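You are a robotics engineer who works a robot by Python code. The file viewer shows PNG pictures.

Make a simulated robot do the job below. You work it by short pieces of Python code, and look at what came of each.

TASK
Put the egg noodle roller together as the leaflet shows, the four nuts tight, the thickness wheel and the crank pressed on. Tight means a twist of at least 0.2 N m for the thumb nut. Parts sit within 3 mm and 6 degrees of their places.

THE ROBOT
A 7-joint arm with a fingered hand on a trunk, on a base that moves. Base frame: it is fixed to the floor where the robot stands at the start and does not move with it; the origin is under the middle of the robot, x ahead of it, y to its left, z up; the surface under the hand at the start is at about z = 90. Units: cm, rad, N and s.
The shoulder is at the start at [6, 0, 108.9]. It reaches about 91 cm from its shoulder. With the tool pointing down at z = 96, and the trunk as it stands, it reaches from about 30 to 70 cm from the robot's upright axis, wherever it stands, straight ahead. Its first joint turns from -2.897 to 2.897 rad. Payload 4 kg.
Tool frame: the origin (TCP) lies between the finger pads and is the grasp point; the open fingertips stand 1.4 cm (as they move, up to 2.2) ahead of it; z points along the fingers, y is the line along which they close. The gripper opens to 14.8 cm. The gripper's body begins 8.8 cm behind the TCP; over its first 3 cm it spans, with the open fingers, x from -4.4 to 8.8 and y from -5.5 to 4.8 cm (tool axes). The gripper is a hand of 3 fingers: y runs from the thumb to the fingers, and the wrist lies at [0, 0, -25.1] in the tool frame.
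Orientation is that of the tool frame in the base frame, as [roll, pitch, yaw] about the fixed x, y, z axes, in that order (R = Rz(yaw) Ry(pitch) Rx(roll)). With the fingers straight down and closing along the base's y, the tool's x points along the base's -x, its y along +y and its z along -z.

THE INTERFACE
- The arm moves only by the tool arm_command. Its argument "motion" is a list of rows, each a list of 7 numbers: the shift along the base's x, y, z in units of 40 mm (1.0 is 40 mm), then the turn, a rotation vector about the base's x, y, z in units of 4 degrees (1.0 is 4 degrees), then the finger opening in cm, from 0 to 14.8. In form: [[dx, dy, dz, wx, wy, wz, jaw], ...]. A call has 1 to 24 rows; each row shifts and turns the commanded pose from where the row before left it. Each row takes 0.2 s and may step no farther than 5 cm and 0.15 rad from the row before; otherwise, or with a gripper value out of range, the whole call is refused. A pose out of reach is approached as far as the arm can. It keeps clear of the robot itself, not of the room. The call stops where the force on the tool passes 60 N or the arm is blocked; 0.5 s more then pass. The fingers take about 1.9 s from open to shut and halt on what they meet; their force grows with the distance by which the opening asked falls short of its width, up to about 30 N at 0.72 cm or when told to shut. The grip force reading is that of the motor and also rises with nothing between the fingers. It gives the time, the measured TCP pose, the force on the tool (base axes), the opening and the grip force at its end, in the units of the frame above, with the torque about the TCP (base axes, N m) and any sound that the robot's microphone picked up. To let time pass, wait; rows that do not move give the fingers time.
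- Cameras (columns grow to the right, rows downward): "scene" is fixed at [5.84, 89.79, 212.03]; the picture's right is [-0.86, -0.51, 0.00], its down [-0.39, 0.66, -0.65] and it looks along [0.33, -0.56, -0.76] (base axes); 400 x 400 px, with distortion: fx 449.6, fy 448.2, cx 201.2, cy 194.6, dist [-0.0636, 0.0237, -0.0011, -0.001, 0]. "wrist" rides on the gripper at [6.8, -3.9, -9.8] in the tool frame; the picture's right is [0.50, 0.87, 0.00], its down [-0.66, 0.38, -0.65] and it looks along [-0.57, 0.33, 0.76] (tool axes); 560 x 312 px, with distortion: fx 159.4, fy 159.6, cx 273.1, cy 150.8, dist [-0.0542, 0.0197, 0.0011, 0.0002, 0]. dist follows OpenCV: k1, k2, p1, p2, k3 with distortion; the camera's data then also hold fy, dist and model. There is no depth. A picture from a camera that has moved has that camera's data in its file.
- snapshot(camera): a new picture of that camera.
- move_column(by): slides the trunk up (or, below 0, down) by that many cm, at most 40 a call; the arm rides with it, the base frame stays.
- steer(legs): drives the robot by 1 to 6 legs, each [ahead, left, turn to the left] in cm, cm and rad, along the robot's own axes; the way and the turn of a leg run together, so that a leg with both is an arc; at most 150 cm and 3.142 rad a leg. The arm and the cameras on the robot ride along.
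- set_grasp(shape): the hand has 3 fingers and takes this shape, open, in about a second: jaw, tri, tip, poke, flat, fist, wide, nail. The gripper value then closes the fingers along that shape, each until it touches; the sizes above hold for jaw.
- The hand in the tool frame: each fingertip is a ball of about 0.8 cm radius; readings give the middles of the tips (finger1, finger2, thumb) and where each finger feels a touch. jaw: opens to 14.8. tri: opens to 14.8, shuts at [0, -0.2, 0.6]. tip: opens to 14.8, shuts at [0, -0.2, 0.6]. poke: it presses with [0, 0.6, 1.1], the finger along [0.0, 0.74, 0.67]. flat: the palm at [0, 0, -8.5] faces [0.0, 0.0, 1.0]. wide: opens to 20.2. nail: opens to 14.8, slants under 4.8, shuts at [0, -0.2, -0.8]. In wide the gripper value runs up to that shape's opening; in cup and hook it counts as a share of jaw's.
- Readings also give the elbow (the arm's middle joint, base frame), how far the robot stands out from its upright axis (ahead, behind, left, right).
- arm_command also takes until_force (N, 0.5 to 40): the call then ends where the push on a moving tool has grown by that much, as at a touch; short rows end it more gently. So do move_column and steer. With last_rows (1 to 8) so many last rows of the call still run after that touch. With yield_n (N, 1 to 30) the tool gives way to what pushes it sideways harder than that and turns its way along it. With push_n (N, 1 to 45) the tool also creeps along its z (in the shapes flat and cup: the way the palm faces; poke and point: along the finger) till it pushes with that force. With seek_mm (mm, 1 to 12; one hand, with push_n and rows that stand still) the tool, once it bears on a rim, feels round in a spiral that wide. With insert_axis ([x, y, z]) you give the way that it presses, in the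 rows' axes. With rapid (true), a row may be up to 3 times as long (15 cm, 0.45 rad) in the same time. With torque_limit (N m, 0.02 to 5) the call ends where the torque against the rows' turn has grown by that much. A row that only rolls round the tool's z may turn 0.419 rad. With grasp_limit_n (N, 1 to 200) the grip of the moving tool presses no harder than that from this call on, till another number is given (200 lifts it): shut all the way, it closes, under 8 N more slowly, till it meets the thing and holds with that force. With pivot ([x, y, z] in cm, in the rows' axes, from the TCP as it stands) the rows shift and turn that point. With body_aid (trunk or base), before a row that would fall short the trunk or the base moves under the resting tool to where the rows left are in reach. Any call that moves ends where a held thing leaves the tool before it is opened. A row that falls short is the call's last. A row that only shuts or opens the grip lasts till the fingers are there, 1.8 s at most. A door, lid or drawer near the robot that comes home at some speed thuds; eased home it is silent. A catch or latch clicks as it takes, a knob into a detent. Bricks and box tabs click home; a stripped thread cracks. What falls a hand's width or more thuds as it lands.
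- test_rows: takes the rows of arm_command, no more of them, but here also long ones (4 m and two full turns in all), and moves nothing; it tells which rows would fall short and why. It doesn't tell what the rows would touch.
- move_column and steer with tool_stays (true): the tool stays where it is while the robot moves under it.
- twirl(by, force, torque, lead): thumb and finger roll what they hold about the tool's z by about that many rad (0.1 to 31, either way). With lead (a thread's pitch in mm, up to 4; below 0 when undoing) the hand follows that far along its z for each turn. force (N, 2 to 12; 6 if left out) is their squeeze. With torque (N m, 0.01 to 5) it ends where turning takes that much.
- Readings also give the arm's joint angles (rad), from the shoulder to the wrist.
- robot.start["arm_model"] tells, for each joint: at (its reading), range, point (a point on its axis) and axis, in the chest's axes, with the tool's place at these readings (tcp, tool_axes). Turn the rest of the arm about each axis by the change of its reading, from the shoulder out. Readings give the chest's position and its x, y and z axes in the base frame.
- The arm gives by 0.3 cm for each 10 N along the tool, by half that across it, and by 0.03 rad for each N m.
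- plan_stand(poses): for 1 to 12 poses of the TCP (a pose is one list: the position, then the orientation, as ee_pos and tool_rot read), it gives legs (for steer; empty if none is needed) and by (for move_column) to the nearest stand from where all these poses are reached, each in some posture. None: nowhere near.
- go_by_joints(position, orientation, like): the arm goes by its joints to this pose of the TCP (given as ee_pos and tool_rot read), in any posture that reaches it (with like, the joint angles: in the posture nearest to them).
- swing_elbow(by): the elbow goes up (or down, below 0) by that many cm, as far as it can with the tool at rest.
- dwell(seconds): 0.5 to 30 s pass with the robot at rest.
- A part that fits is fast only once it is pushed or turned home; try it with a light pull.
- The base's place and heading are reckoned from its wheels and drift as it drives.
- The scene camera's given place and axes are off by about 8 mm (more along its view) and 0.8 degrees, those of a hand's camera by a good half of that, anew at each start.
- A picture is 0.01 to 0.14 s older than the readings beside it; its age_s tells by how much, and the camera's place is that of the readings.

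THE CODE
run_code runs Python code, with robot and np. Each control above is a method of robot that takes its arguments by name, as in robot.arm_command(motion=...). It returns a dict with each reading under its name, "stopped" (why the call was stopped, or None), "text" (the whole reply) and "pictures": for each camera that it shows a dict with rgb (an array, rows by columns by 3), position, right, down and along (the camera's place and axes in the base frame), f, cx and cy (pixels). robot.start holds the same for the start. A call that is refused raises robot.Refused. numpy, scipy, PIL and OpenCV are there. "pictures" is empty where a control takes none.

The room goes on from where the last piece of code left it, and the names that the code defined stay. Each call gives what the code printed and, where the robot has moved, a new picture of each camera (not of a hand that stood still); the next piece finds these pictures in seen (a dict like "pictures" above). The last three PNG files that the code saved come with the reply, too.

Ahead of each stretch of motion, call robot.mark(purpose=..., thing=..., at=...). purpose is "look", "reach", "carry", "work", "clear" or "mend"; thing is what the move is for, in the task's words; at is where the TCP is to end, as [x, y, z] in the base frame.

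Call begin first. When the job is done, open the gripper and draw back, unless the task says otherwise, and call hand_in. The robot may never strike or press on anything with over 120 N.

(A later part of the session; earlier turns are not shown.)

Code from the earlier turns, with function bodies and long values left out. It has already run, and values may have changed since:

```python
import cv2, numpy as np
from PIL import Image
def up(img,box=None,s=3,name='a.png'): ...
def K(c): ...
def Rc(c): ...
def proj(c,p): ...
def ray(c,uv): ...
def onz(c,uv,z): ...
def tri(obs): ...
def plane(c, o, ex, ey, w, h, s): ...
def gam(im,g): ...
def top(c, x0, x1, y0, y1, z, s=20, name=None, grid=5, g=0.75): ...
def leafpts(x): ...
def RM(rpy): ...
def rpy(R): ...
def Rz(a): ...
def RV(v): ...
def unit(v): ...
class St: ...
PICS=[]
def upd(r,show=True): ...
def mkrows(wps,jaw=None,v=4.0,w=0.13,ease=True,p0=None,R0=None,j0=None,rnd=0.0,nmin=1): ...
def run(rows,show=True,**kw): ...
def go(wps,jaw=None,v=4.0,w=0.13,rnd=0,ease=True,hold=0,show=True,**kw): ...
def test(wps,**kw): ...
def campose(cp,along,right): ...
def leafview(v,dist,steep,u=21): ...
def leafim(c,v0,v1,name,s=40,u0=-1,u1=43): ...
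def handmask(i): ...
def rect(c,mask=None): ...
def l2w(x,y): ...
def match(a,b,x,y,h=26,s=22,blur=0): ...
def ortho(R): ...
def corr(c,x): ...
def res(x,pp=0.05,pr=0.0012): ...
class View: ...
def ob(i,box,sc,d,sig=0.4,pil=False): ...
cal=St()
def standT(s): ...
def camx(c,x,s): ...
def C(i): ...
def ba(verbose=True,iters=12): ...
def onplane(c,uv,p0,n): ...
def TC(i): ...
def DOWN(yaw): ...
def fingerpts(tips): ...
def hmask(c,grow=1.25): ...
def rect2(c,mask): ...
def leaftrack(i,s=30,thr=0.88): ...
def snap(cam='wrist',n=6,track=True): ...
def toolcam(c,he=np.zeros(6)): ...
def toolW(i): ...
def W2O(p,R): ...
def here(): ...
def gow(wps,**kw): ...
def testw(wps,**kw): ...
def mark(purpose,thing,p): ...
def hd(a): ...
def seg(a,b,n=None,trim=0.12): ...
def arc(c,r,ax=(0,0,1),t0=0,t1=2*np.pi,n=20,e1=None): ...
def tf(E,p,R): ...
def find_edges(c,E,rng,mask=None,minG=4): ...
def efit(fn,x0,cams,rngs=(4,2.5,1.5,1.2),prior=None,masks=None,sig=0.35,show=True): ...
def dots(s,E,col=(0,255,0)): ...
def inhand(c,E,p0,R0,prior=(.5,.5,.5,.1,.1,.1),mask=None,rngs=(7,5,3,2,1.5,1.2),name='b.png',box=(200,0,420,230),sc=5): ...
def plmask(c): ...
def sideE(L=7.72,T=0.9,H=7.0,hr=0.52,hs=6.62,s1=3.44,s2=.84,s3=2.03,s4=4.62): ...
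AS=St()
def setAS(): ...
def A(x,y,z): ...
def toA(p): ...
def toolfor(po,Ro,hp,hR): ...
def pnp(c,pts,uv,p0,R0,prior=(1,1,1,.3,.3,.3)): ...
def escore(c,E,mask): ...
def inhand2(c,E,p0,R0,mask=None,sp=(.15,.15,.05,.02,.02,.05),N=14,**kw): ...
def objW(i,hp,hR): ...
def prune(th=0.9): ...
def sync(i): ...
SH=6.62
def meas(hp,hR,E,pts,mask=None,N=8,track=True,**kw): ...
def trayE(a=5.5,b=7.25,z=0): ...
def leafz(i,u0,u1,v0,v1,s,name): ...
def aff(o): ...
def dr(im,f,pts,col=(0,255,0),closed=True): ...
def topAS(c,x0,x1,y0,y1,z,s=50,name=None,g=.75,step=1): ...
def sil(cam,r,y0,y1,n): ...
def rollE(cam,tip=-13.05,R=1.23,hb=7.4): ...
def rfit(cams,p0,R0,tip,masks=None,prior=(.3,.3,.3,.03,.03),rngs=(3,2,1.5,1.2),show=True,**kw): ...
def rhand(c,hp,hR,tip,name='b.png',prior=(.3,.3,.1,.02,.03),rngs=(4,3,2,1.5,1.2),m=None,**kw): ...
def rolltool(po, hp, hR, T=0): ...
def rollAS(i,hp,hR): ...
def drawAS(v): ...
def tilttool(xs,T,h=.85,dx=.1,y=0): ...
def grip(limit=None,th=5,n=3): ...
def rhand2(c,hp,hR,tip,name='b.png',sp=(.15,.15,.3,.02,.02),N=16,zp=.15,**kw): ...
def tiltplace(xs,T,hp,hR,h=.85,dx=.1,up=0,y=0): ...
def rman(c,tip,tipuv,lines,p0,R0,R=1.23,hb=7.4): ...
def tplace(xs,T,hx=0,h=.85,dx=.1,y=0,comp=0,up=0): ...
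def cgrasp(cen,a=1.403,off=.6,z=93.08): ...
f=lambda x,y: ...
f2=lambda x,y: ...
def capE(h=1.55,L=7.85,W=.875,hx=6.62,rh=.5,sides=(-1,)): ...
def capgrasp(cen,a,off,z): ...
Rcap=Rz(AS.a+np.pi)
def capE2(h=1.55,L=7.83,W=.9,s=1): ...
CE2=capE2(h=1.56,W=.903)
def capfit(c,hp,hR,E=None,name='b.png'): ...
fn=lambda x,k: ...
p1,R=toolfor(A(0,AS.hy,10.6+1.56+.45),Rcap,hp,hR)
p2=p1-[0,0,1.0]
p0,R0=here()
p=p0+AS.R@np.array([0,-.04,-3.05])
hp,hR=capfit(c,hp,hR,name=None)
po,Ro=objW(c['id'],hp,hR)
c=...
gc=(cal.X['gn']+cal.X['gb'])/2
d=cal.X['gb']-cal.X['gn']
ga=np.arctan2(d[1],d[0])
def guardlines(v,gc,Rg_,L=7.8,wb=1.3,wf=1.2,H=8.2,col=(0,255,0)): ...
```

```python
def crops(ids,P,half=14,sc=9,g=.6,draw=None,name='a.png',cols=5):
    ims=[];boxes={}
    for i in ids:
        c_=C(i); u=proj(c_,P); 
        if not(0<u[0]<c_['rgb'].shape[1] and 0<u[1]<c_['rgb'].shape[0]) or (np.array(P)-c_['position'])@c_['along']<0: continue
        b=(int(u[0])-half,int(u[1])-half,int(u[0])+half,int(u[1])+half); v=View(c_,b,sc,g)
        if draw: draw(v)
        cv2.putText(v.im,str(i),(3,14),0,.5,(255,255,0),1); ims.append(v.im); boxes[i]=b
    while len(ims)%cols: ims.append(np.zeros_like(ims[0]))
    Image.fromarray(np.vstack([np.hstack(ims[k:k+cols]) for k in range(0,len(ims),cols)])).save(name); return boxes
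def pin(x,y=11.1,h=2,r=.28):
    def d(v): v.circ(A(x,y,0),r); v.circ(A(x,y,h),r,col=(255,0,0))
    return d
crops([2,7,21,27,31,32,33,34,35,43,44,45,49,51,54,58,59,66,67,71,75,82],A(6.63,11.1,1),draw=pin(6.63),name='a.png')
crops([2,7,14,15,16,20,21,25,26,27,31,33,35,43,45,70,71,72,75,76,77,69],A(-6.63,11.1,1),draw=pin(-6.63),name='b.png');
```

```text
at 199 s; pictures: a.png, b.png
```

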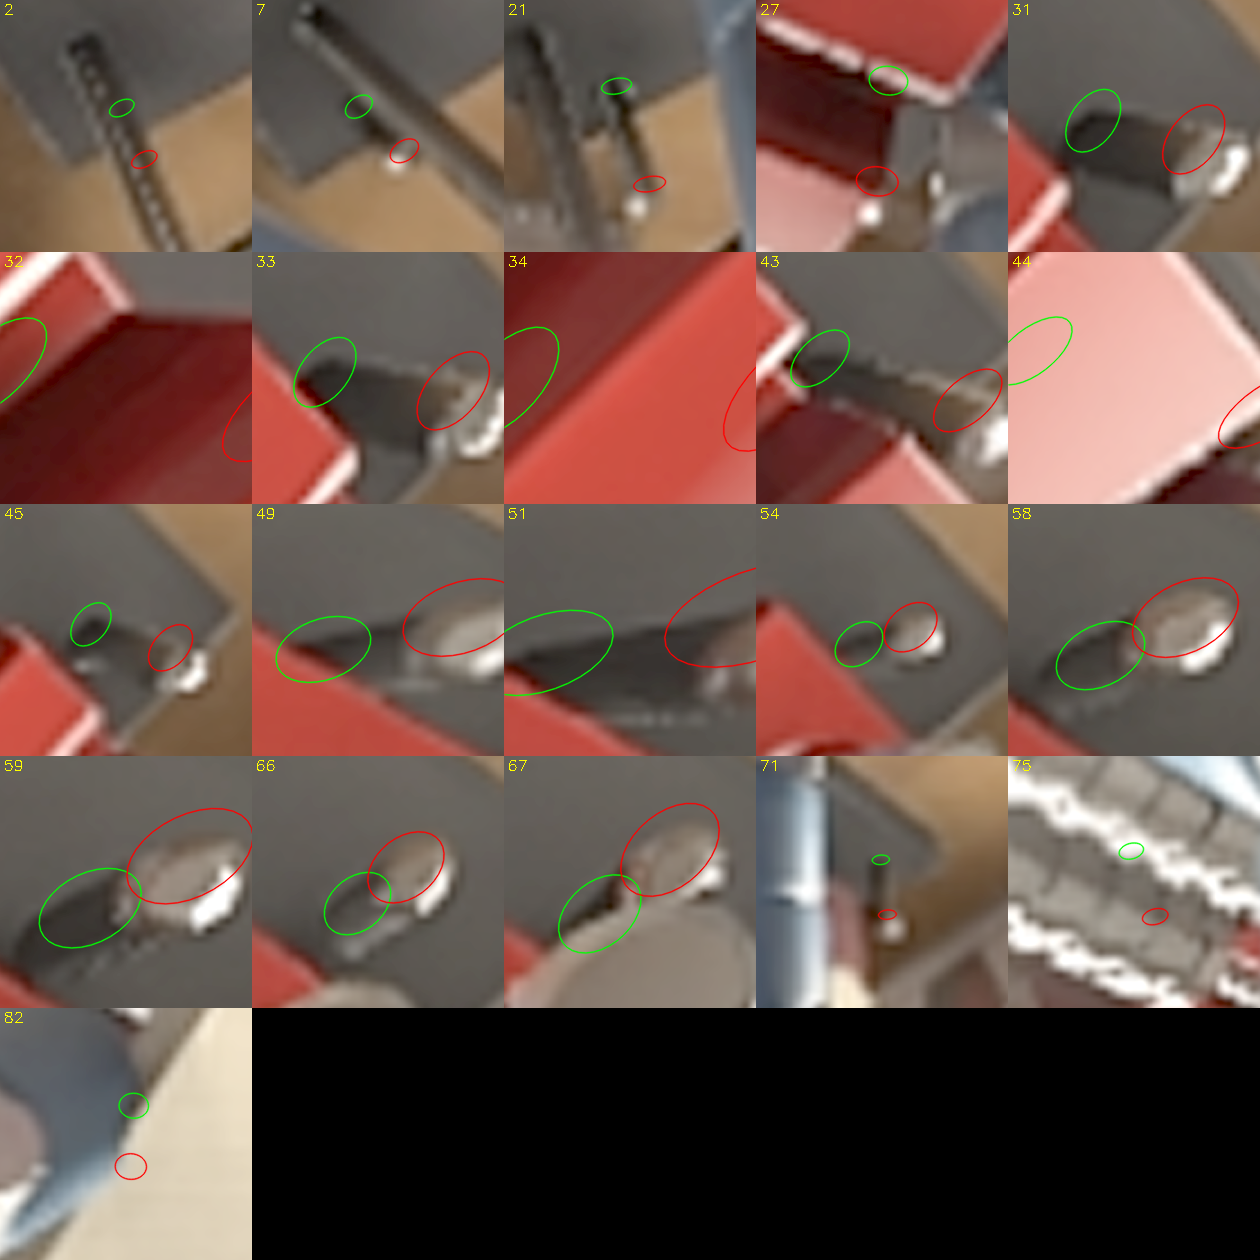

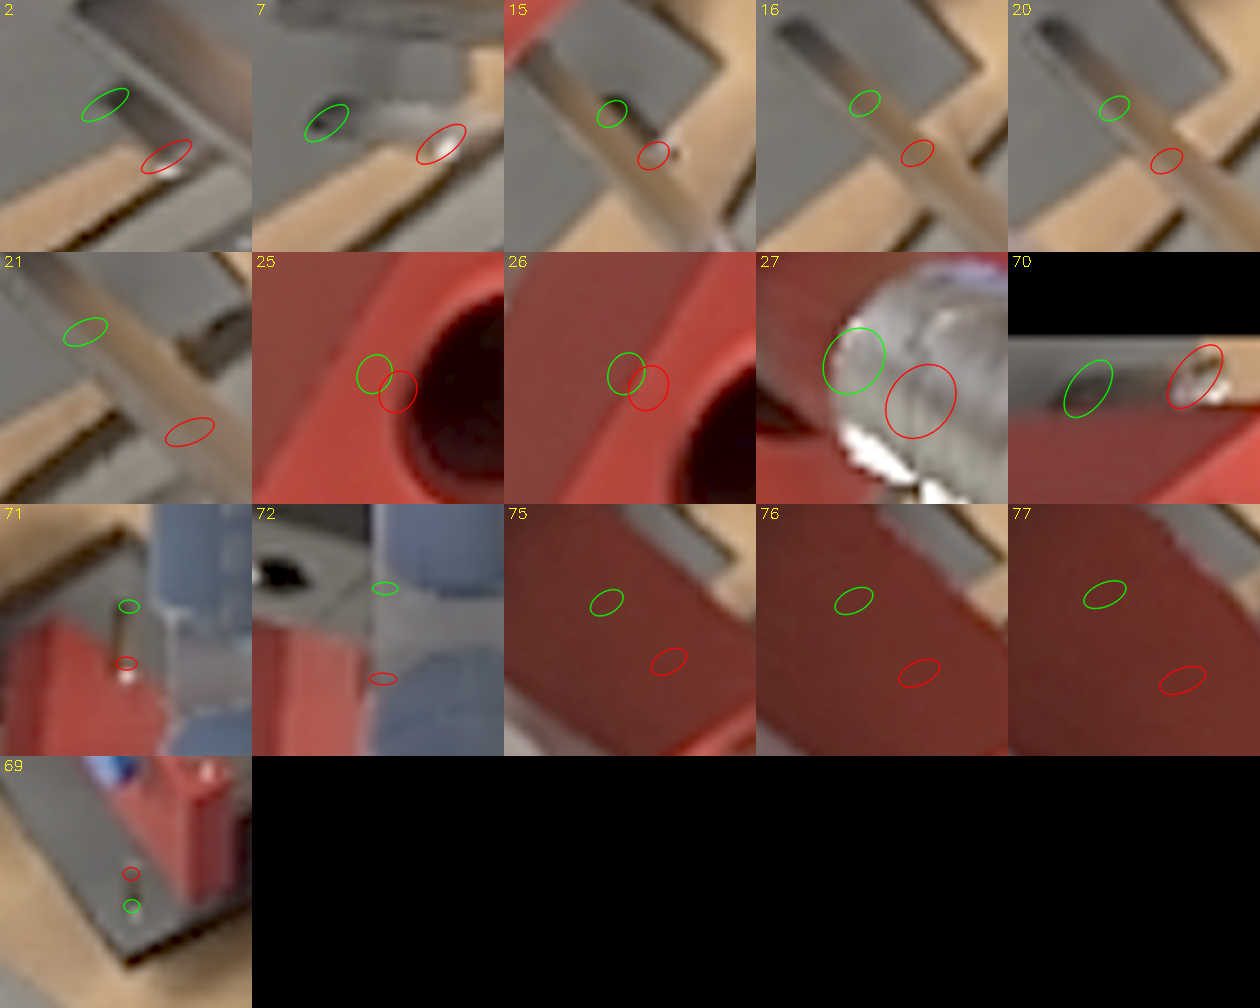

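```python
bB=crops([7,21,31,33,45,54,58,59,66,71],A(6.63,11.1,1),name='x.png'); bF=crops([2,7,15,70,71],A(-6.63,11.1,1),name='x.png')
oB={31:(202,160),33:(220,158),45:(183,161),54:(161,132),58:(182,128),59:(195,124),66:(168,117),21:(133,198),71:(135,169),7:(144,160)}
oF={2:(172,163),7:(195,143),15:(161,148),70:(195,130),71:(126,168)}
for o,b in((oB,bB),(oF,bF)):
    P,res=tri([(C(i),np.array(b[i][:2])+np.array(xy)/9) for i,xy in o.items()]); print(toA(P).round(2),res)
def guardE(cam,L=7.5,wb=1.0,wf=1.2,H=8.2,xi=5.75,rh=.36,hx=6.63):
    E=[]
    if cam[2]>0:
        E+=[seg([-L,-wb,0],[L,-wb,0]),seg([-L,wf,0],[L,wf,0]),seg([-L,-wb,0],[-L,wf,0]),seg([L,-wb,0],[L,wf,0])]
    if cam[1]<-wb: E+=[seg([-L,-wb,-H],[L,-wb,-H]),seg([L,-wb,0],[L,-wb,-H]),seg([-L,-wb,0],[-L,-wb,-H])]
    if cam[1]>wf:
        for s in(-1,1): E+=[seg([s*L,wf,0],[s*L,wf,-H]),seg([s*xi,wf,-.6],[s*xi,wf,-H]),seg([s*xi,wf,-H],[s*L,wf,-H],n=6)]
    for s in(-1,1):
        if s*cam[0]>L: E+=[seg([s*L,-wb,-H],[s*L,wf,-H],n=7),seg([s*L,-wb if cam[1]>0 else wf,0],[s*L,-wb if cam[1]>0 else wf,-H],n=24)]
    return E
def gE(cam,**kw):
    E0=guardE(cam); E=guardE(cam,**kw)
    out=[]
    for a,b in zip(E0,E):
        t=np.linspace(0,1,len(a))[:,None]; out.append(b[0]+t*(b[-1]-b[0]))
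    return np.concatenate(out)
ids=[71,72,82,85,69]; cams=[C(i) for i in ids]; ms=[hmask(PICS[i]) if i!=69 else None for i in ids]
cl=[Rz(ga).T@(c_['position']-gc) for c_ in cams]
fn=lambda x,k:tf(gE(cl[k],L=x[4],wb=x[5],wf=x[5],H=x[6],xi=x[7]),x[:3],Rz(x[3]))
xg=efit(fn,[gc[0],gc[1]+.1,gc[2],ga,7.5,1.1,8.2,5.75],cams,masks=ms,prior=(.3,.3,.3,.03,.3,.2,.3,.3),rngs=(3,2,1.5,1.2))
print(Rz(xg[3]).T@(cal.X['gn']-xg[:3]),Rz(xg[3]).T@(cal.X['gb']-xg[:3]))
View(C(72),(220,130,380,260),8,g=.5).dots(fn(xg,1)).save('a.png')
View(C(85),(340,0,560,220),6,g=.5).dots(fn(xg,3)).save('b.png')
View(C(28),(0,20,180,220),6,g=.45).save('c.png')
```

```text
[ 6.8  11.02  2.23] [array([-0.2,  0.1]), array([-0.1,  0.5]), array([-0.1, -0.2]), array([0.2, 0.4]), array([1.5, 0.3]), array([ 1.8, -0.5]), array([-0.2,  1. ]), array([ 0.6, -0. ]), array([-0.2, -0.2]), array([ 0.4, -0.2])]
[-6.65 11.05  2.21] [array([ 0.3, -0.4]), array([ 1., -0.]), array([-0.9,  1.1]), array([-0.1, -0.6]), array([-0.2, -0.3])]
fit [50.8351 31.0066 98.8952 -0.1755  7.569   1.0961  7.9532  5.7393] sd [0.004 0.004 0.003 0.001 0.004 0.004 0.01  0.012] n 942 med px 0.16
[-6.67374196 -0.22021128 -0.12894929] [ 6.64632609 -0.05042662 -0.01055445]
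at 199 s; pictures: a.png, b.png, c.png
```

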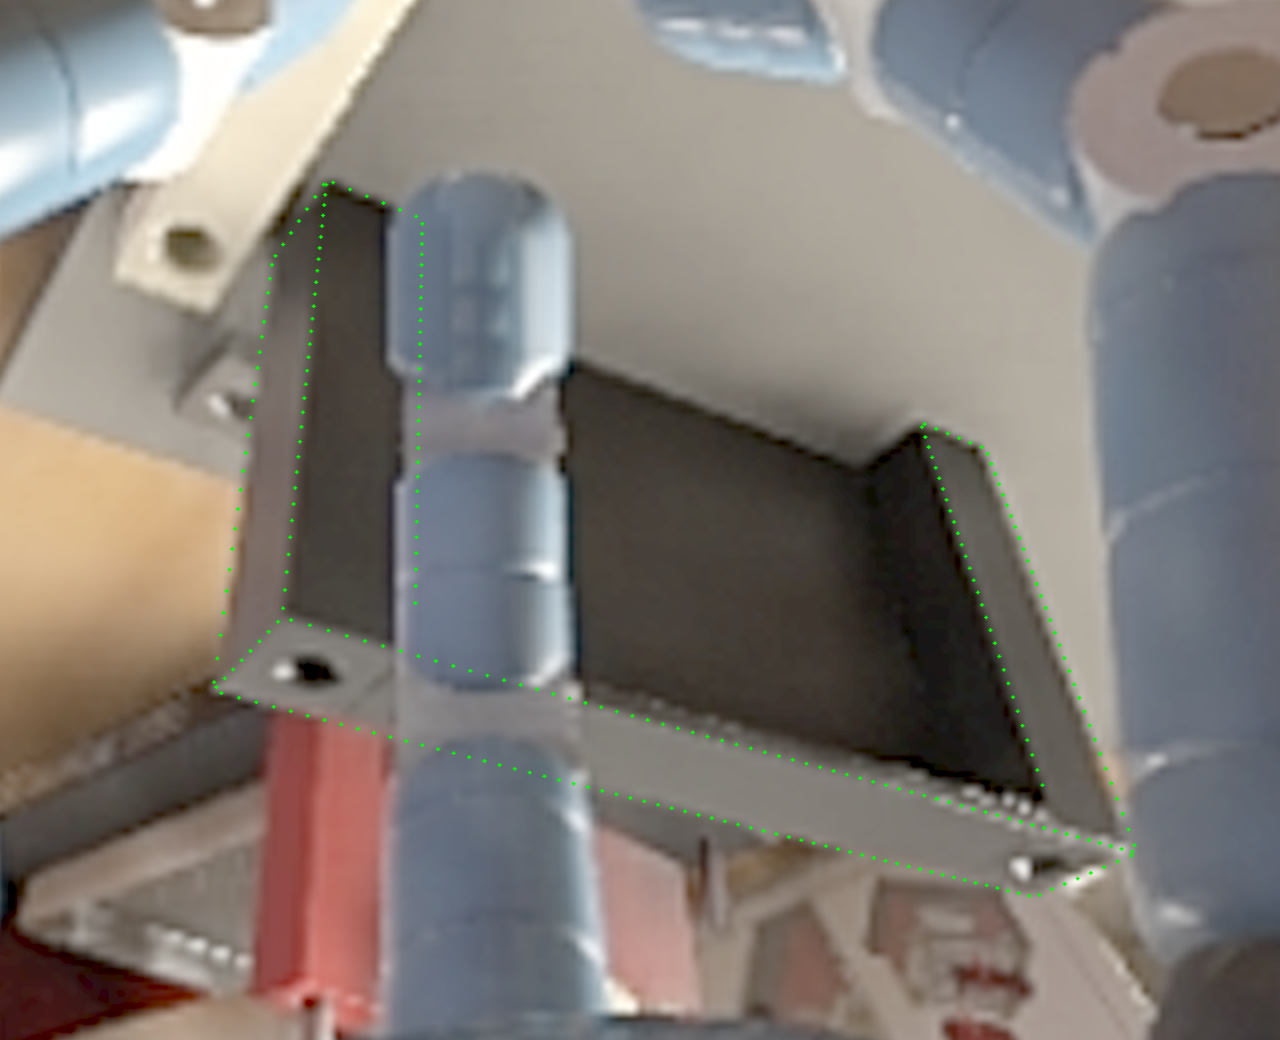

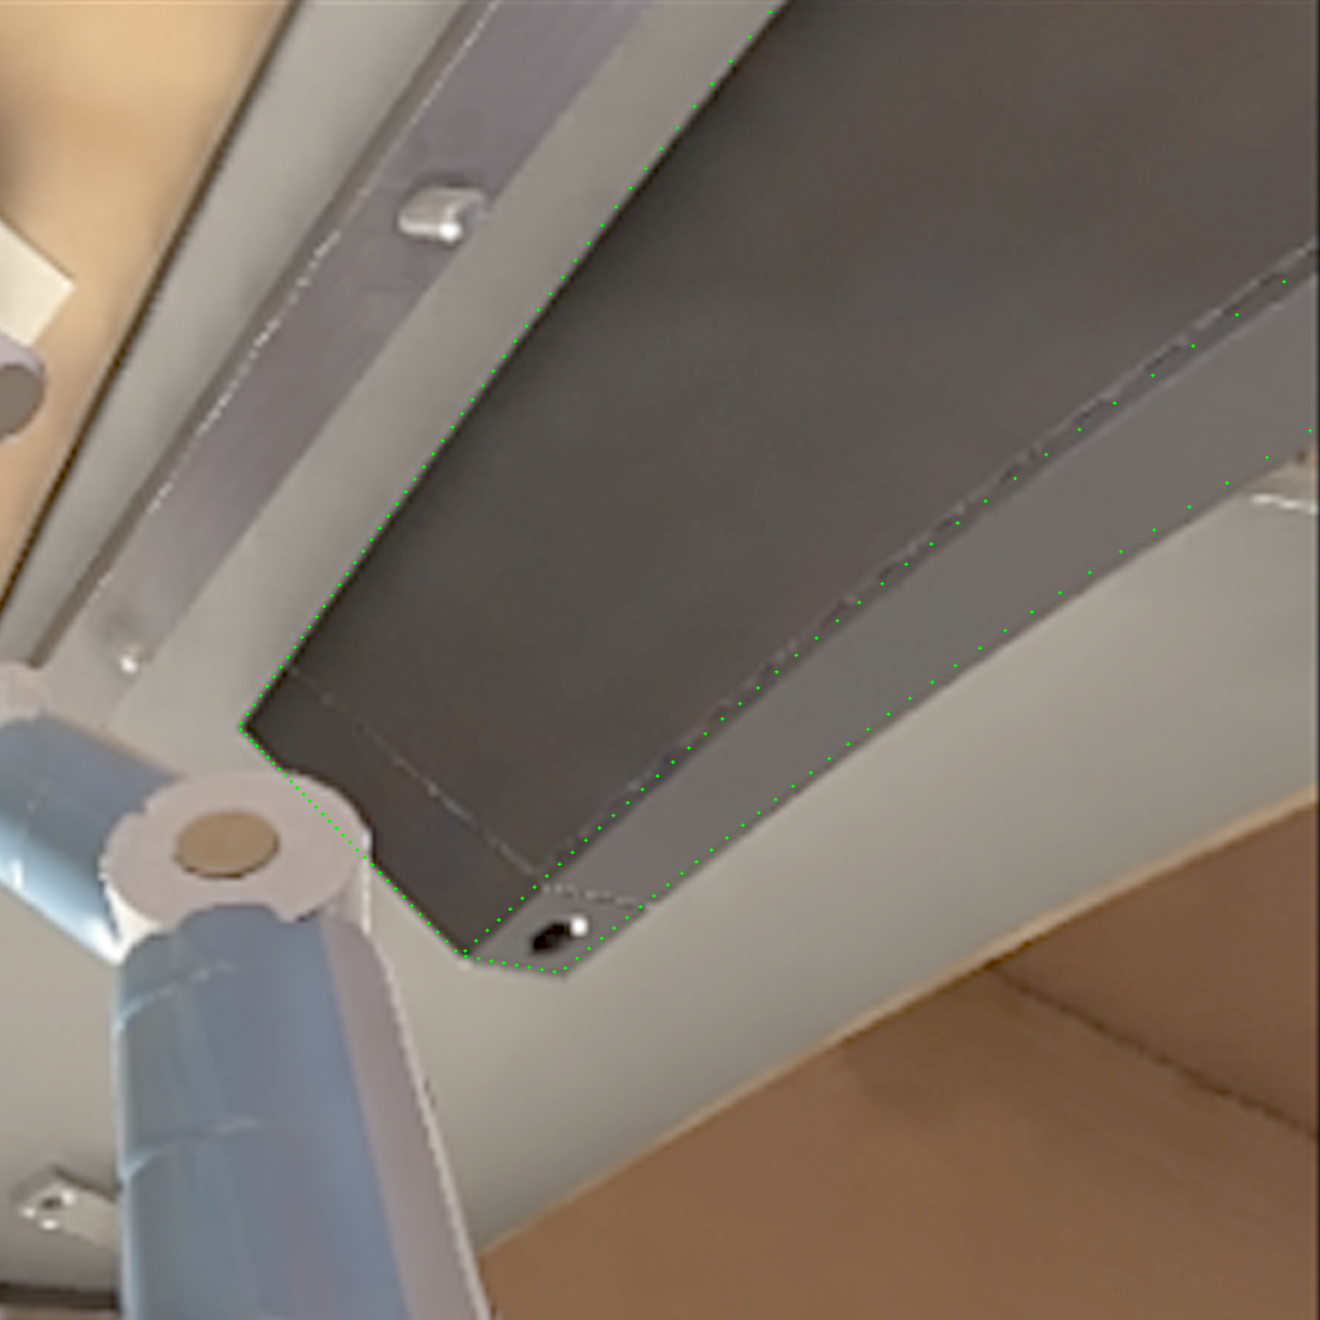

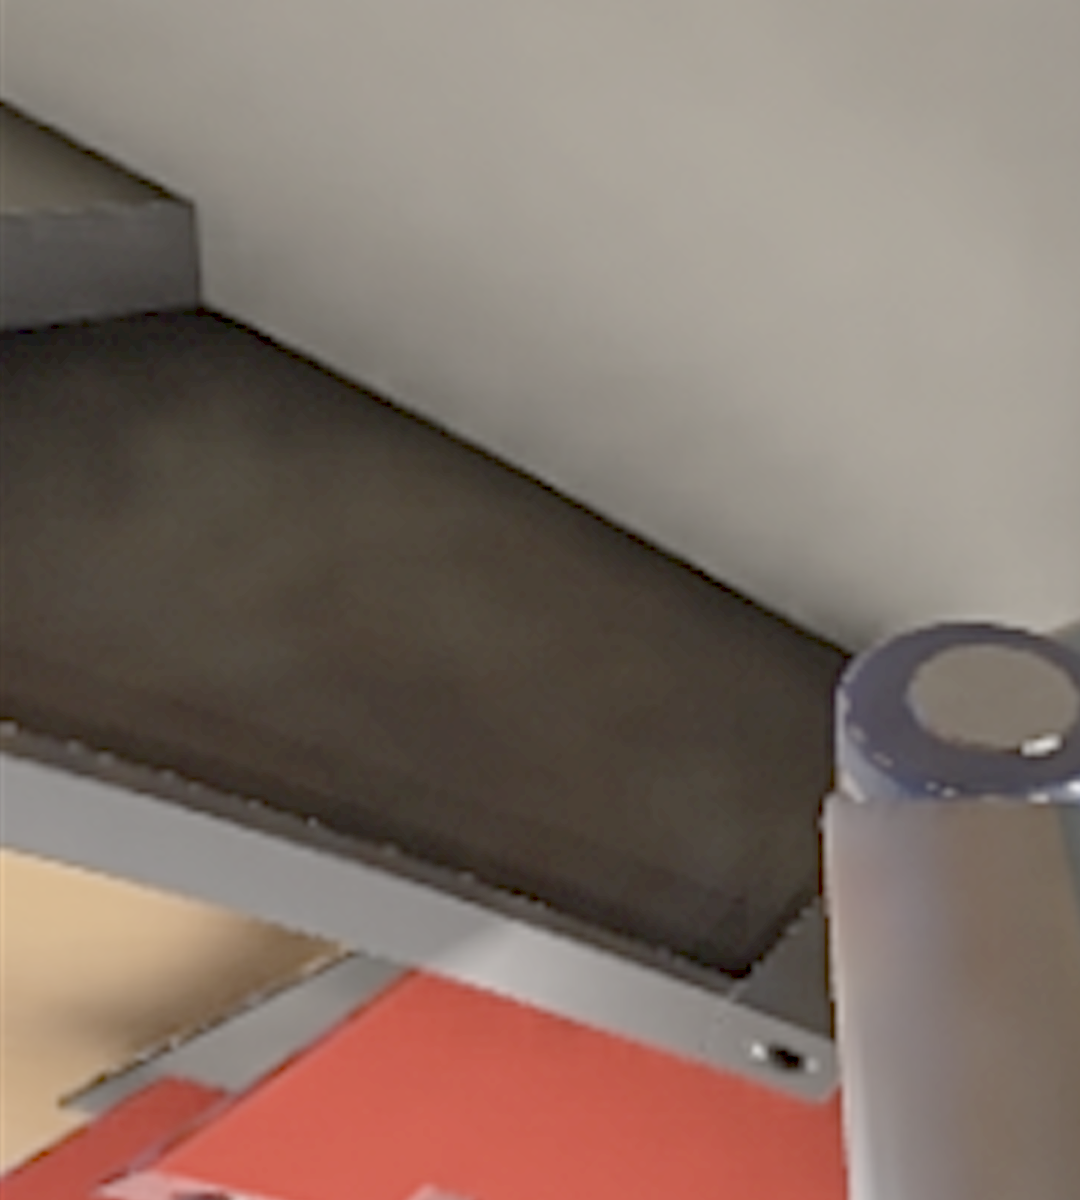

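```python
sync(85)
p0,R0=here()
Rg=DOWN(xg[3]+np.pi); pg=xg[:3]+.7*Rg[:,1]; pg[2]=xg[2]-.05
mark('reach','gear guard',pg)
r=gow([(p0+[0,0,5.0],R0,4.0),(pg+[.5,-4,6.5],Rg,4.4),(pg+[0,0,3.0],Rg,4.4)],v=3.8,rnd=2)
c=snap(); cc=C(c['id'])
GK=dict(L=7.57,wb=1.1,wf=1.1,H=7.95,xi=5.74)
def GE(cam,holes=True):
    E=gE(cam,**GK)
    return np.concatenate([E]+([arc([s*6.68,0,0],.38,n=12) for s in(-1,1)] if holes else []))
cl0=Rz(xg[3]).T@(cc['position']-xg[:3])
fn=lambda x,k:tf(GE(cl0),x[:3],Rz(x[3]))
xg2=efit(fn,xg[:4],[cc],masks=[hmask(c)],prior=(.3,.3,.2,.03),rngs=(3,2,1.5,1.2))
View(cc,(160,0,420,240),5,g=.5).dots(fn(xg2,0)).save('a.png')
```

```text
t 200.9 pos [51.34, 31.86, 101.81] rot [-3.141, 0.001, 2.959] F [0.0, 0.7, -0.1] T [0.03, 0.02, 0.0] w 4.42 g 0.1 stop None
   | joints allow a turn about the tool's z of: [5.585, -1.396]
pic 86 wrist
fit [50.8322 30.9695 98.9839 -0.1784] sd [0.004 0.005 0.014 0.001] n 220 med px 0.13
at 201 s; pictures: scene, wrist, a.png
```

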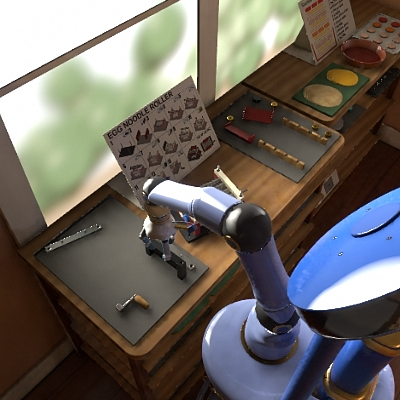

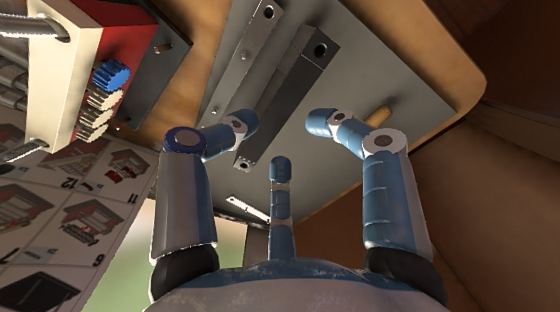

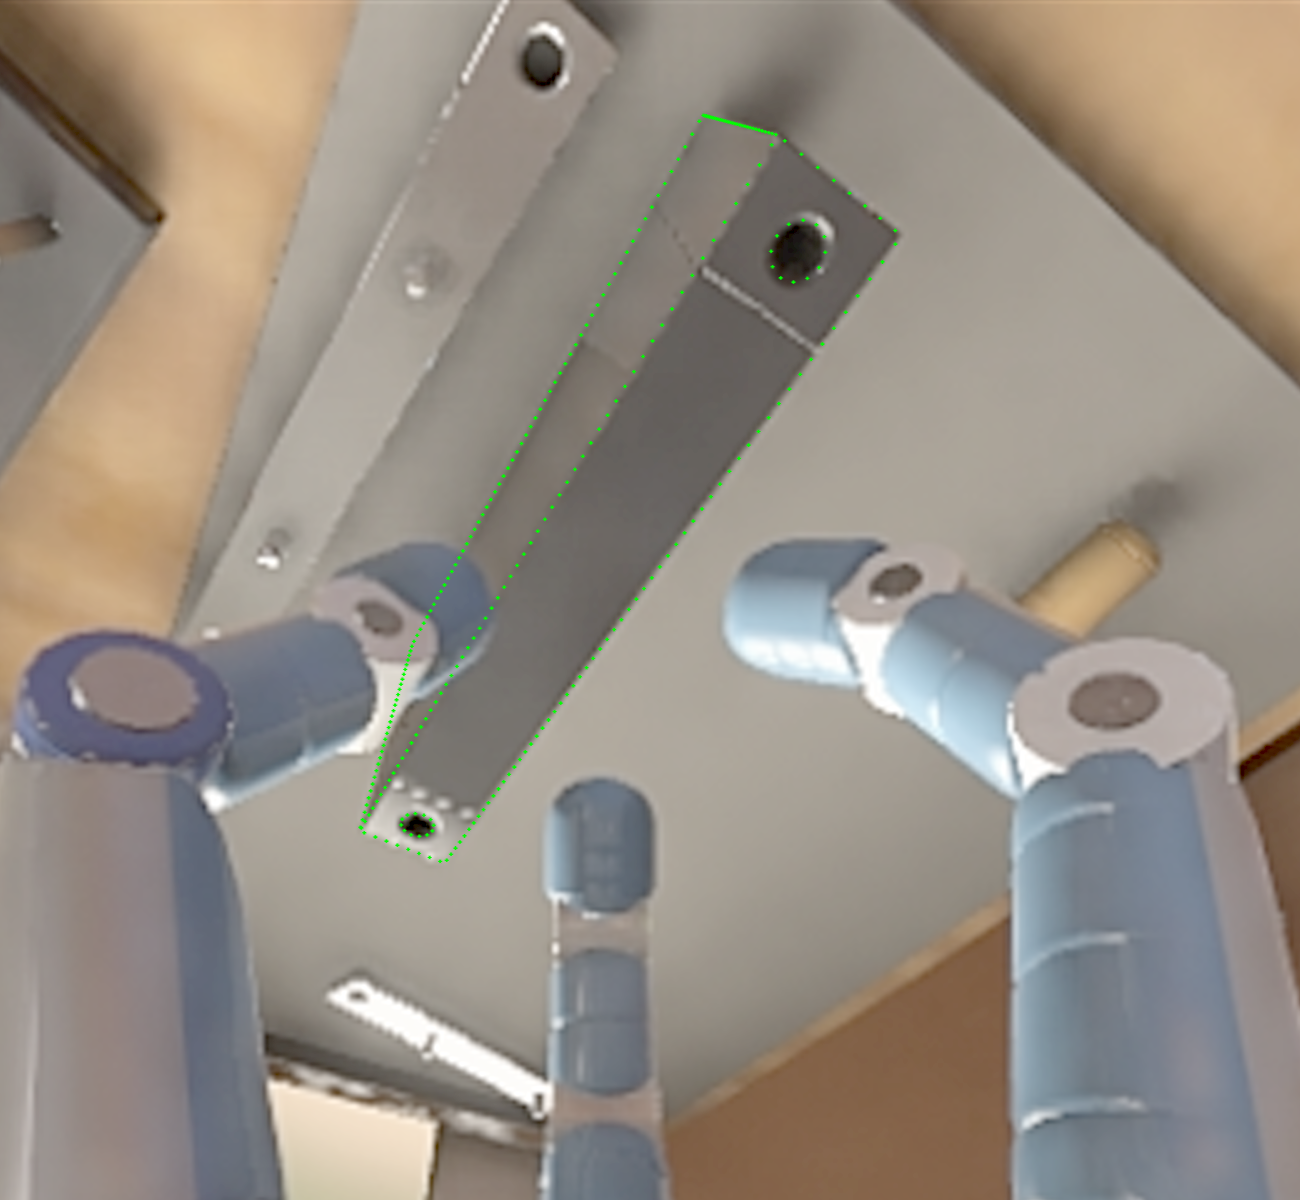

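```python
sync(86)
Rg=DOWN(xg2[3]+np.pi); pg=xg2[:3]+.66*Rg[:,1]; pg[2]=xg2[2]-.08
r=gow([(pg,Rg,4.4)],v=1.6,until_force=5)
r=run([[0]*6+[3.4],[0]*6+[0],[0]*6+[0]],grasp_limit_n=8); print(r['fingertips'])
if r['gripper_force']<5: r=grip(8,5)
c=snap()
pt,Rt=toolW(c['id']); hp=Rt.T@(xg2[:3]-pt); hR=Rt.T@Rz(xg2[3])
GE0=GE(np.array([-6.3,-3.2,10]))
def gfit(c,hp,hR,name='b.png',rngs=(4,3,2.5,2,1.5,1.2)):
    tc=TC(c); fn=lambda x,k:tf(GE0,hp+x[:3],RV(x[3:6])@hR)
    x=efit(fn,np.zeros(6),[tc],masks=[hmask(c,1.1)],prior=(.3,.3,.3,.1,.08,.05),rngs=rngs)
    hp2,hR2=hp+x[:3],RV(x[3:6])@hR; print('inhand',hp2.round(3),rpy(hR2).round(3))
    if name: View(tc,(200,10,390,220),6,g=.5).dots(fn(x,0)).save(name)
    po,Ro=objW(c['id'],hp2,hR2)
    print([toA(po+Ro@np.array(q)).round(2) for q in[(6.68,0,-7.95),(-6.68,0,-7.95),(0,0,0)]])
    return hp2,hR2
hp,hR=gfit(c,hp,hR,'a.png')
if r['gripper_force']>5 and r['gripper_width']>2.2:
    mark('carry','gear guard',A(0,10.4,9))
    p0,R0=here(); r=gow([(p0+[0,0,2.0],R0,0)],v=1.1,hold=2)
    c=snap(); print(c['tips']); hp,hR=gfit(c,hp,hR)
```

```text
t 202.5 pos [51.47, 31.45, 98.72] rot [3.14, 0.0, 2.958] F [0.0, -0.1, -0.2] T [0.01, 0.02, 0.02] w 4.42 g 0.0 stop None
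   | joints allow a turn about the tool's z of: [5.585, -1.396]
t 204.2 pos [51.5, 31.44, 98.74] rot [-3.141, 0.001, 2.959] F [0.9, 0.2, 0.7] T [-0.01, -0.01, 0.04] w 2.09 g 0.0 stop None
   | mean force: [0.09, -0.06, -0.09]
   | touch: [[1.5, 0.33, 0.17], [-1.52, 0.31, 0.05], [0.08, -1.93, 0.58]]
   | joints allow a turn about the tool's z of: [5.585, -1.396]
[[1.32, 0.77, 0.7], [-1.24, 0.76, 0.66], [-0.04, -2.62, 0.58]]
t 205.1 pos [51.49, 31.45, 98.7] rot [3.14, 0.0, 2.959] F [0.4, 0.1, -0.3] T [0.03, -0.04, -0.01] w 1.5 g 8.6 stop None
   | mean force: [0.22, -0.25, 0.03]
   | touch: [[2.0, 0.27, -1.02], [-1.9, 0.19, -1.07], [0.01, -1.71, 0.14]]
   | joints allow a turn about the tool's z of: [5.585, -1.396]
[[0.57, 0.12, 0.52], [-0.58, 0.1, 0.51], [0.0, -2.14, 0.54]]
pic 87 wrist
fit [ 0.1537 -0.225  -0.2227 -0.2679 -0.0007  0.0043] sd [0.006 0.007 0.017 0.001 0.003 0.001] n 208 med px 0.19
inhand [ 0.12  -0.661 -0.477] [-2.873 -0.001 -3.138]
[array([-6.05, 26.23, -0.12]), array([-18.77,  22.14,  -0.13]), array([-11.76,  22.18,   7.54])]
at 205 s; pictures: scene, wrist, a.png
```

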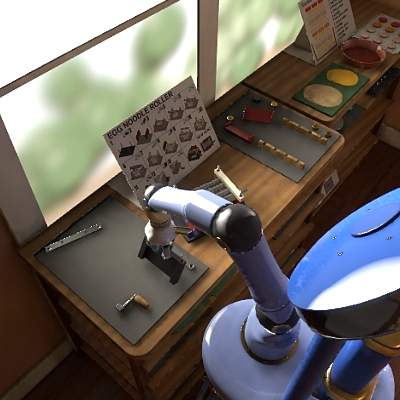

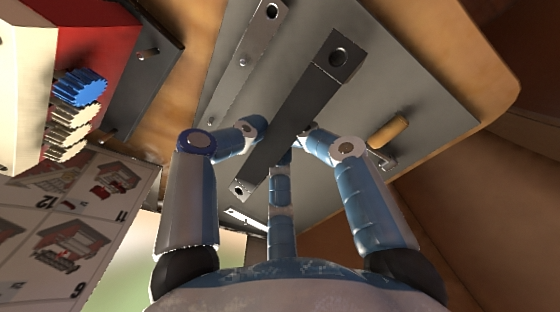

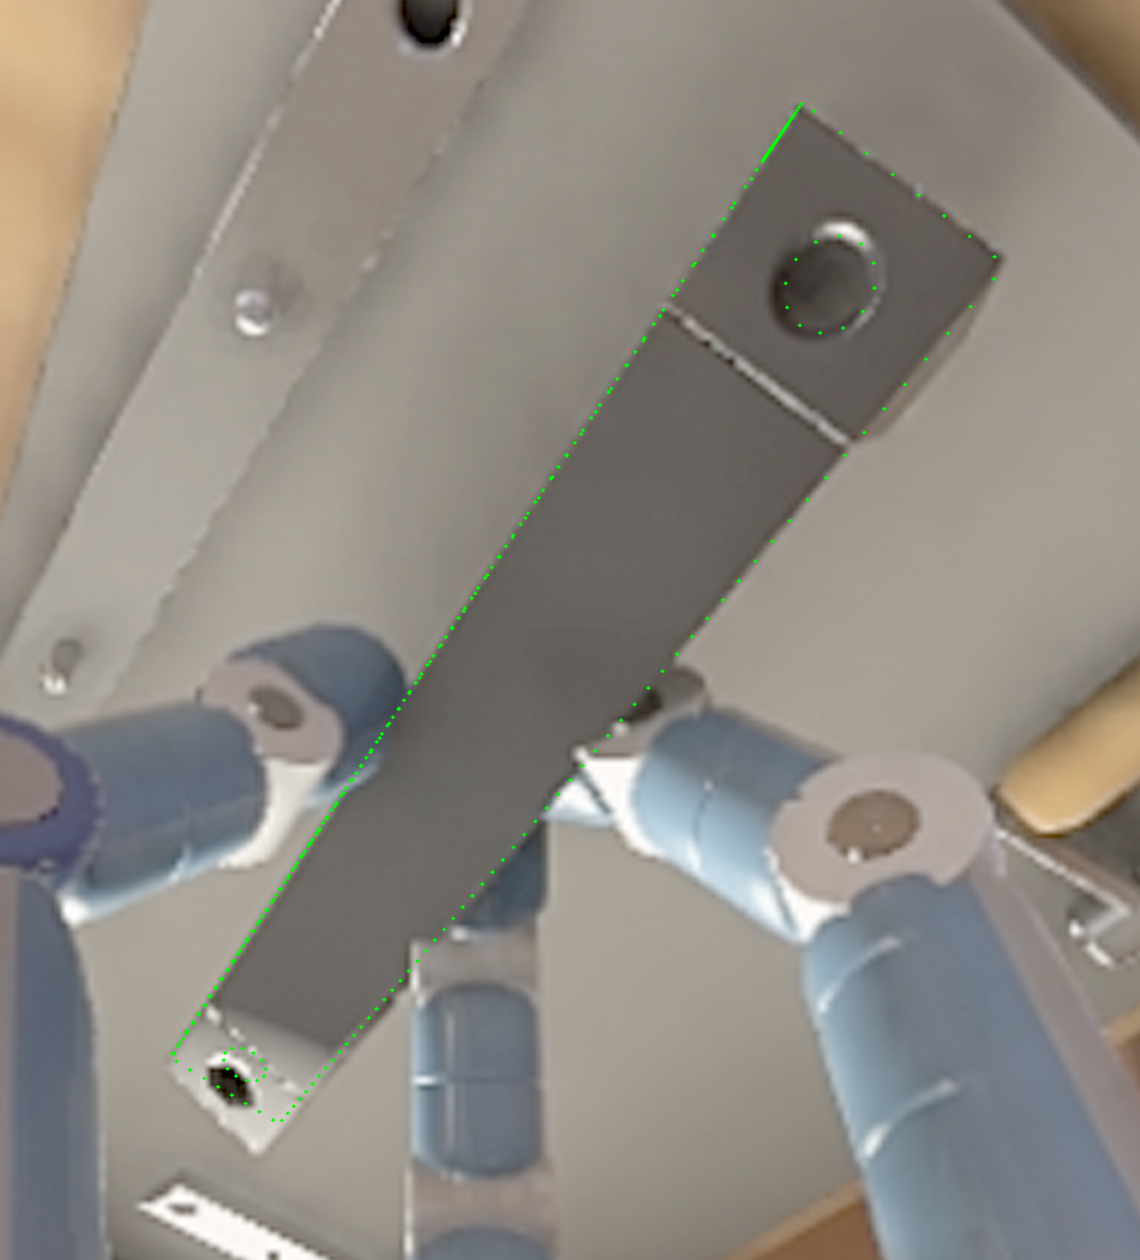

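```python
f3=lambda x,y:[200+x/6,10+y/6]
pts=[(-7.57,-1.1,0),(-7.57,1.1,0),(7.57,-1.1,0),(7.57,1.1,0),(-6.68,0,0),(6.68,0,0),(-5.74,1.1,-7.95),(-5.74,1.1,0),(-5.74,-1.1,0)]
uv=[f3(800,105),f3(1000,258),f3(172,1065),f3(258,1152),f3(828,283),f3(230,1085),f3(883,437),f3(848,445),f3(667,303)]
hp,hR=pnp(TC(c),pts,uv,hp,hR); print(hp,rpy(hR))
po,Ro=objW(87,hp,hR)
for q in[(7.57,1.1,-7.95),(7.57,-1.1,-7.95),(-7.57,1.1,-7.95),(-7.57,-1.1,-7.95)]: print((po+Ro@np.array(q)).round(2))
s=snap('scene')
guardlines(View(C(s['id']),(125,200,205,300),12,g=.6),po,Ro,7.57,1.1,1.1,7.95).save('a.png')
guardlines(View(TC(c),(200,10,390,220),6,g=.5),hp,hR,7.57,1.1,1.1,7.95).save('b.png')
```

```text
pnp res [-0.3 -0.3  1.2 -0.3 -0.7 -0.2  0.6  0.1 -0.3 -0.5  0.8 -0.8 -0.7  1.1 -0.   0.5 -0.6  0.6]
[ 0.13854441 -0.74580037 -0.66722078] [-2.61943782  0.02675703 -3.13366043]
[59.13 34.09 93.27]
[58.81 32.2  92.17]
[44.26 36.89 92.84]
[43.93 35.01 91.75]
pic 88 scene
at 205 s; pictures: a.png, b.png
```

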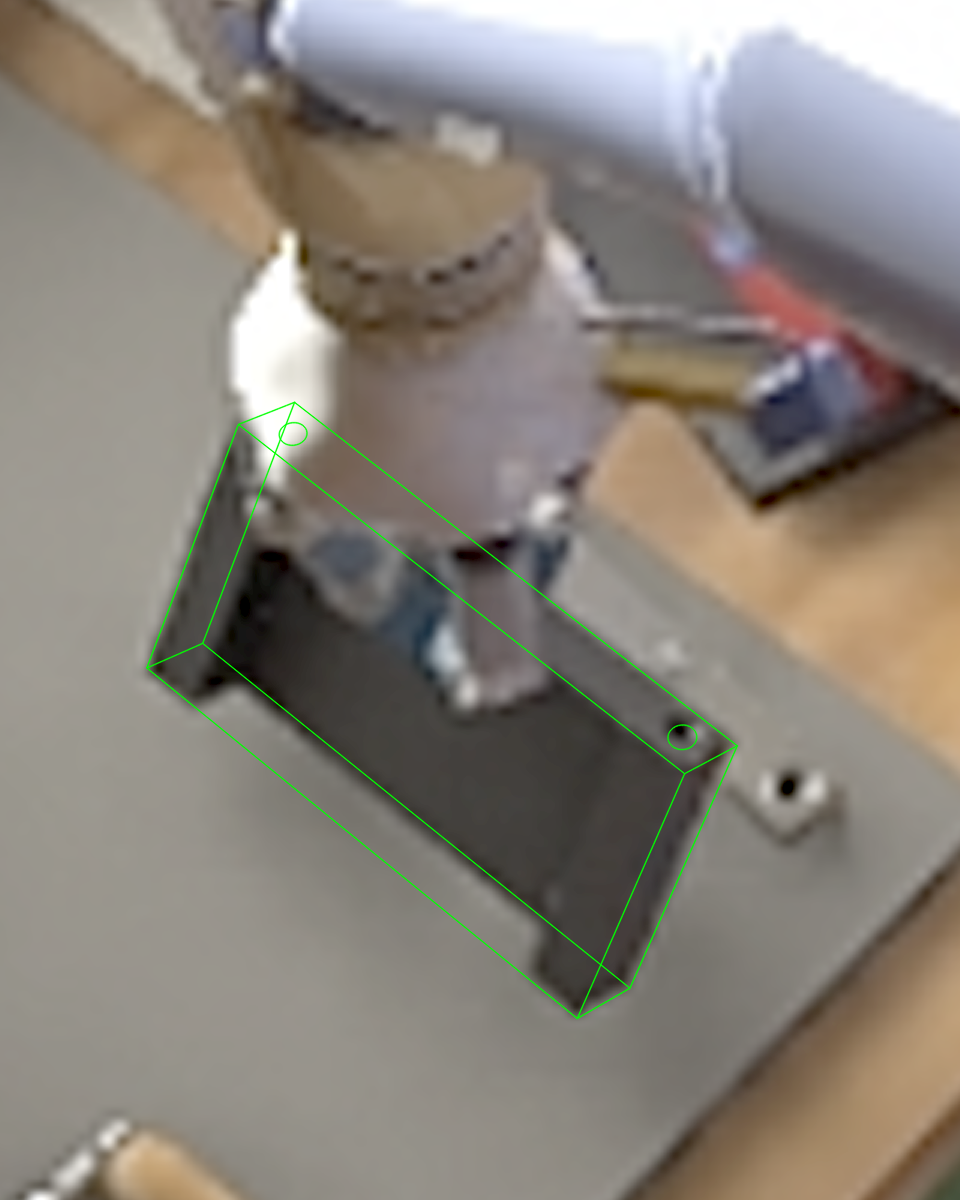

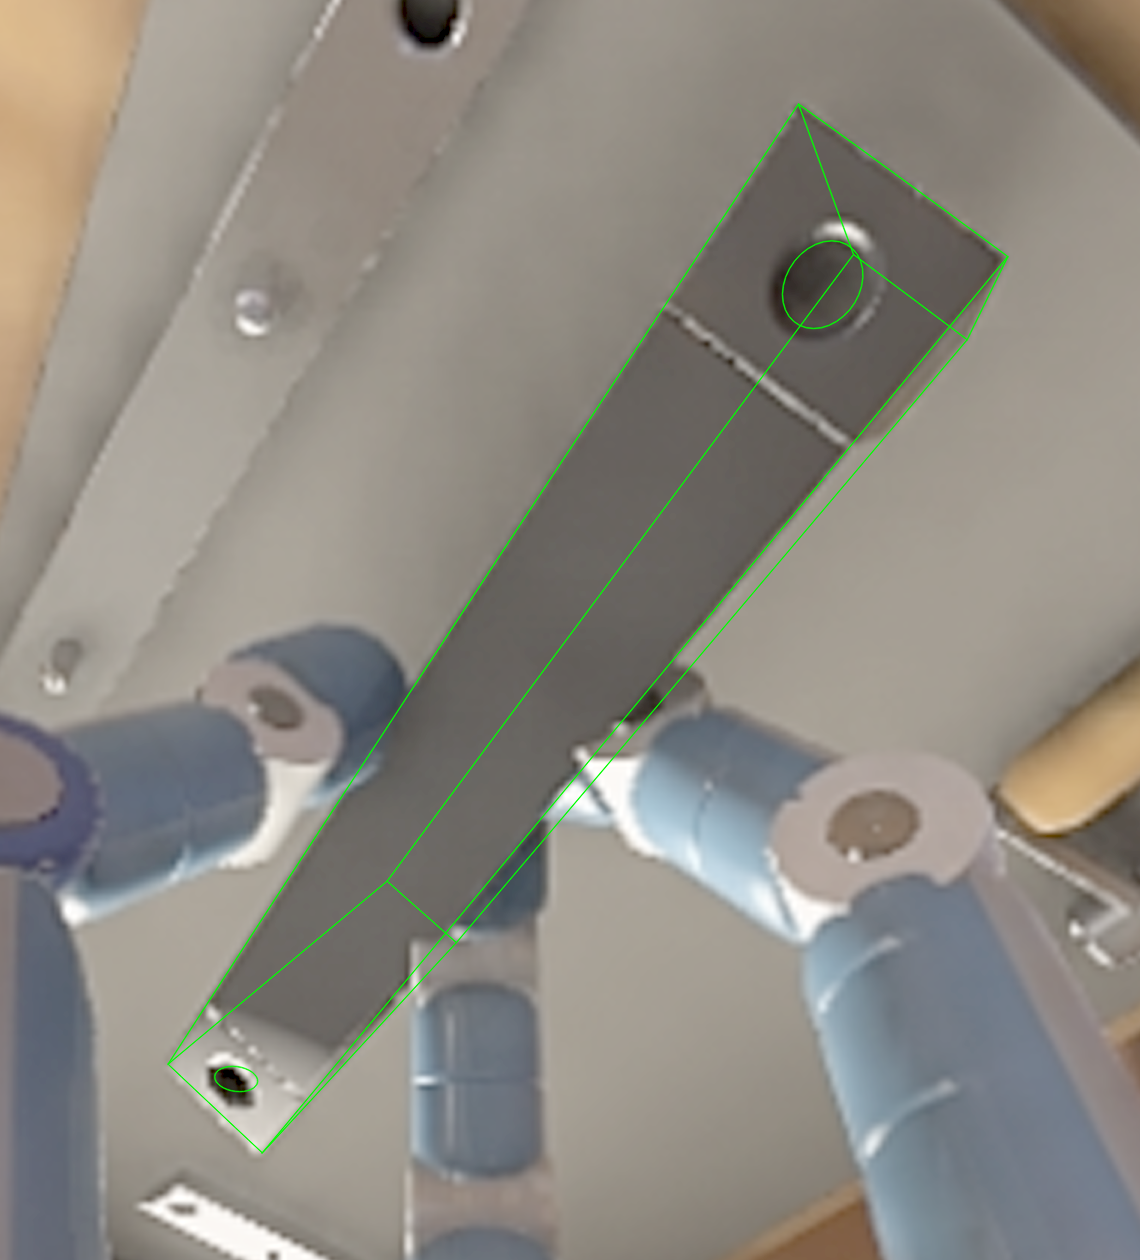

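```python
sync(87)
po,Ro=objW(87,hp,hR)
Ru=Rz(xg2[3])
p,R=toolfor(po+[0,0,.1],Ru,hp,hR)
testw([(p,R)])
mark('mend','gear guard',p)
r=gow([(p,R)],v=2,w=.09)
c=snap(); print(c['tips'])
GE1=np.concatenate([seg([-7.57,-1.1,0],[7.57,-1.1,0]),seg([-7.57,1.1,0],[7.57,1.1,0]),seg([-7.57,-1.1,0],[-7.57,1.1,0]),seg([7.57,-1.1,0],[7.57,1.1,0])]+[arc([s*6.68,0,0],.4,n=12) for s in(-1,1)]+[seg([-7.57,1.1,-7.95],[-5.74,1.1,-7.95],n=8)])
hp2,hR2=inhand(c,GE1,hp,hR,mask=hmask(c,1.1),rngs=(2,1.5,1.2),prior=(.1,.1,.1,.03,.02,.02),box=(200,10,390,220),sc=6); print(hp2,rpy(hR2))
po,Ro=objW(c['id'],hp2,hR2); print(po,rpy(Ro))
s=snap('scene')
guardlines(View(C(s['id']),(125,200,205,300),12,g=.6),po,Ro,7.57,1.1,1.1,7.95).save('a.png')
```

```text
every row is in reach
fingertips at the last pose, as now bent (base frame): [[50.9, 31.1, 98.2], [52.0, 30.9, 98.2], [51.2, 29.1, 99.3]]
t 207.1 pos [51.6, 31.19, 98.63] rot [-2.626, -0.029, 2.951] F [0.0, 0.5, 1.2] T [0.02, -0.01, 0.04] w 1.27 g 8.2 stop None
   | touch: [[2.12, 0.22, -1.02], [-1.88, 0.25, -0.99], [-0.01, -1.7, 0.08]]
   | joints allow a turn about the tool's z of: [5.411, -1.92]
pic 89 wrist
[[0.57, 0.12, 0.52], [-0.46, 0.13, 0.56], [0.0, -2.14, 0.54]]
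fit [-0.0223 -0.0623 -0.0516 -0.0085  0.0023  0.0045] sd [0.007 0.007 0.016 0.002 0.003 0.001] n 123 med px 0.17
[ 0.11628583 -0.80814371 -0.71880558] [-2.61096218  0.02434705 -3.12889587]
[50.81984581 30.79862459 99.72737911] [ 0.01498148  0.00031162 -0.18535578]
pic 90 scene
at 207 s; pictures: scene, wrist, b.png, a.png
```

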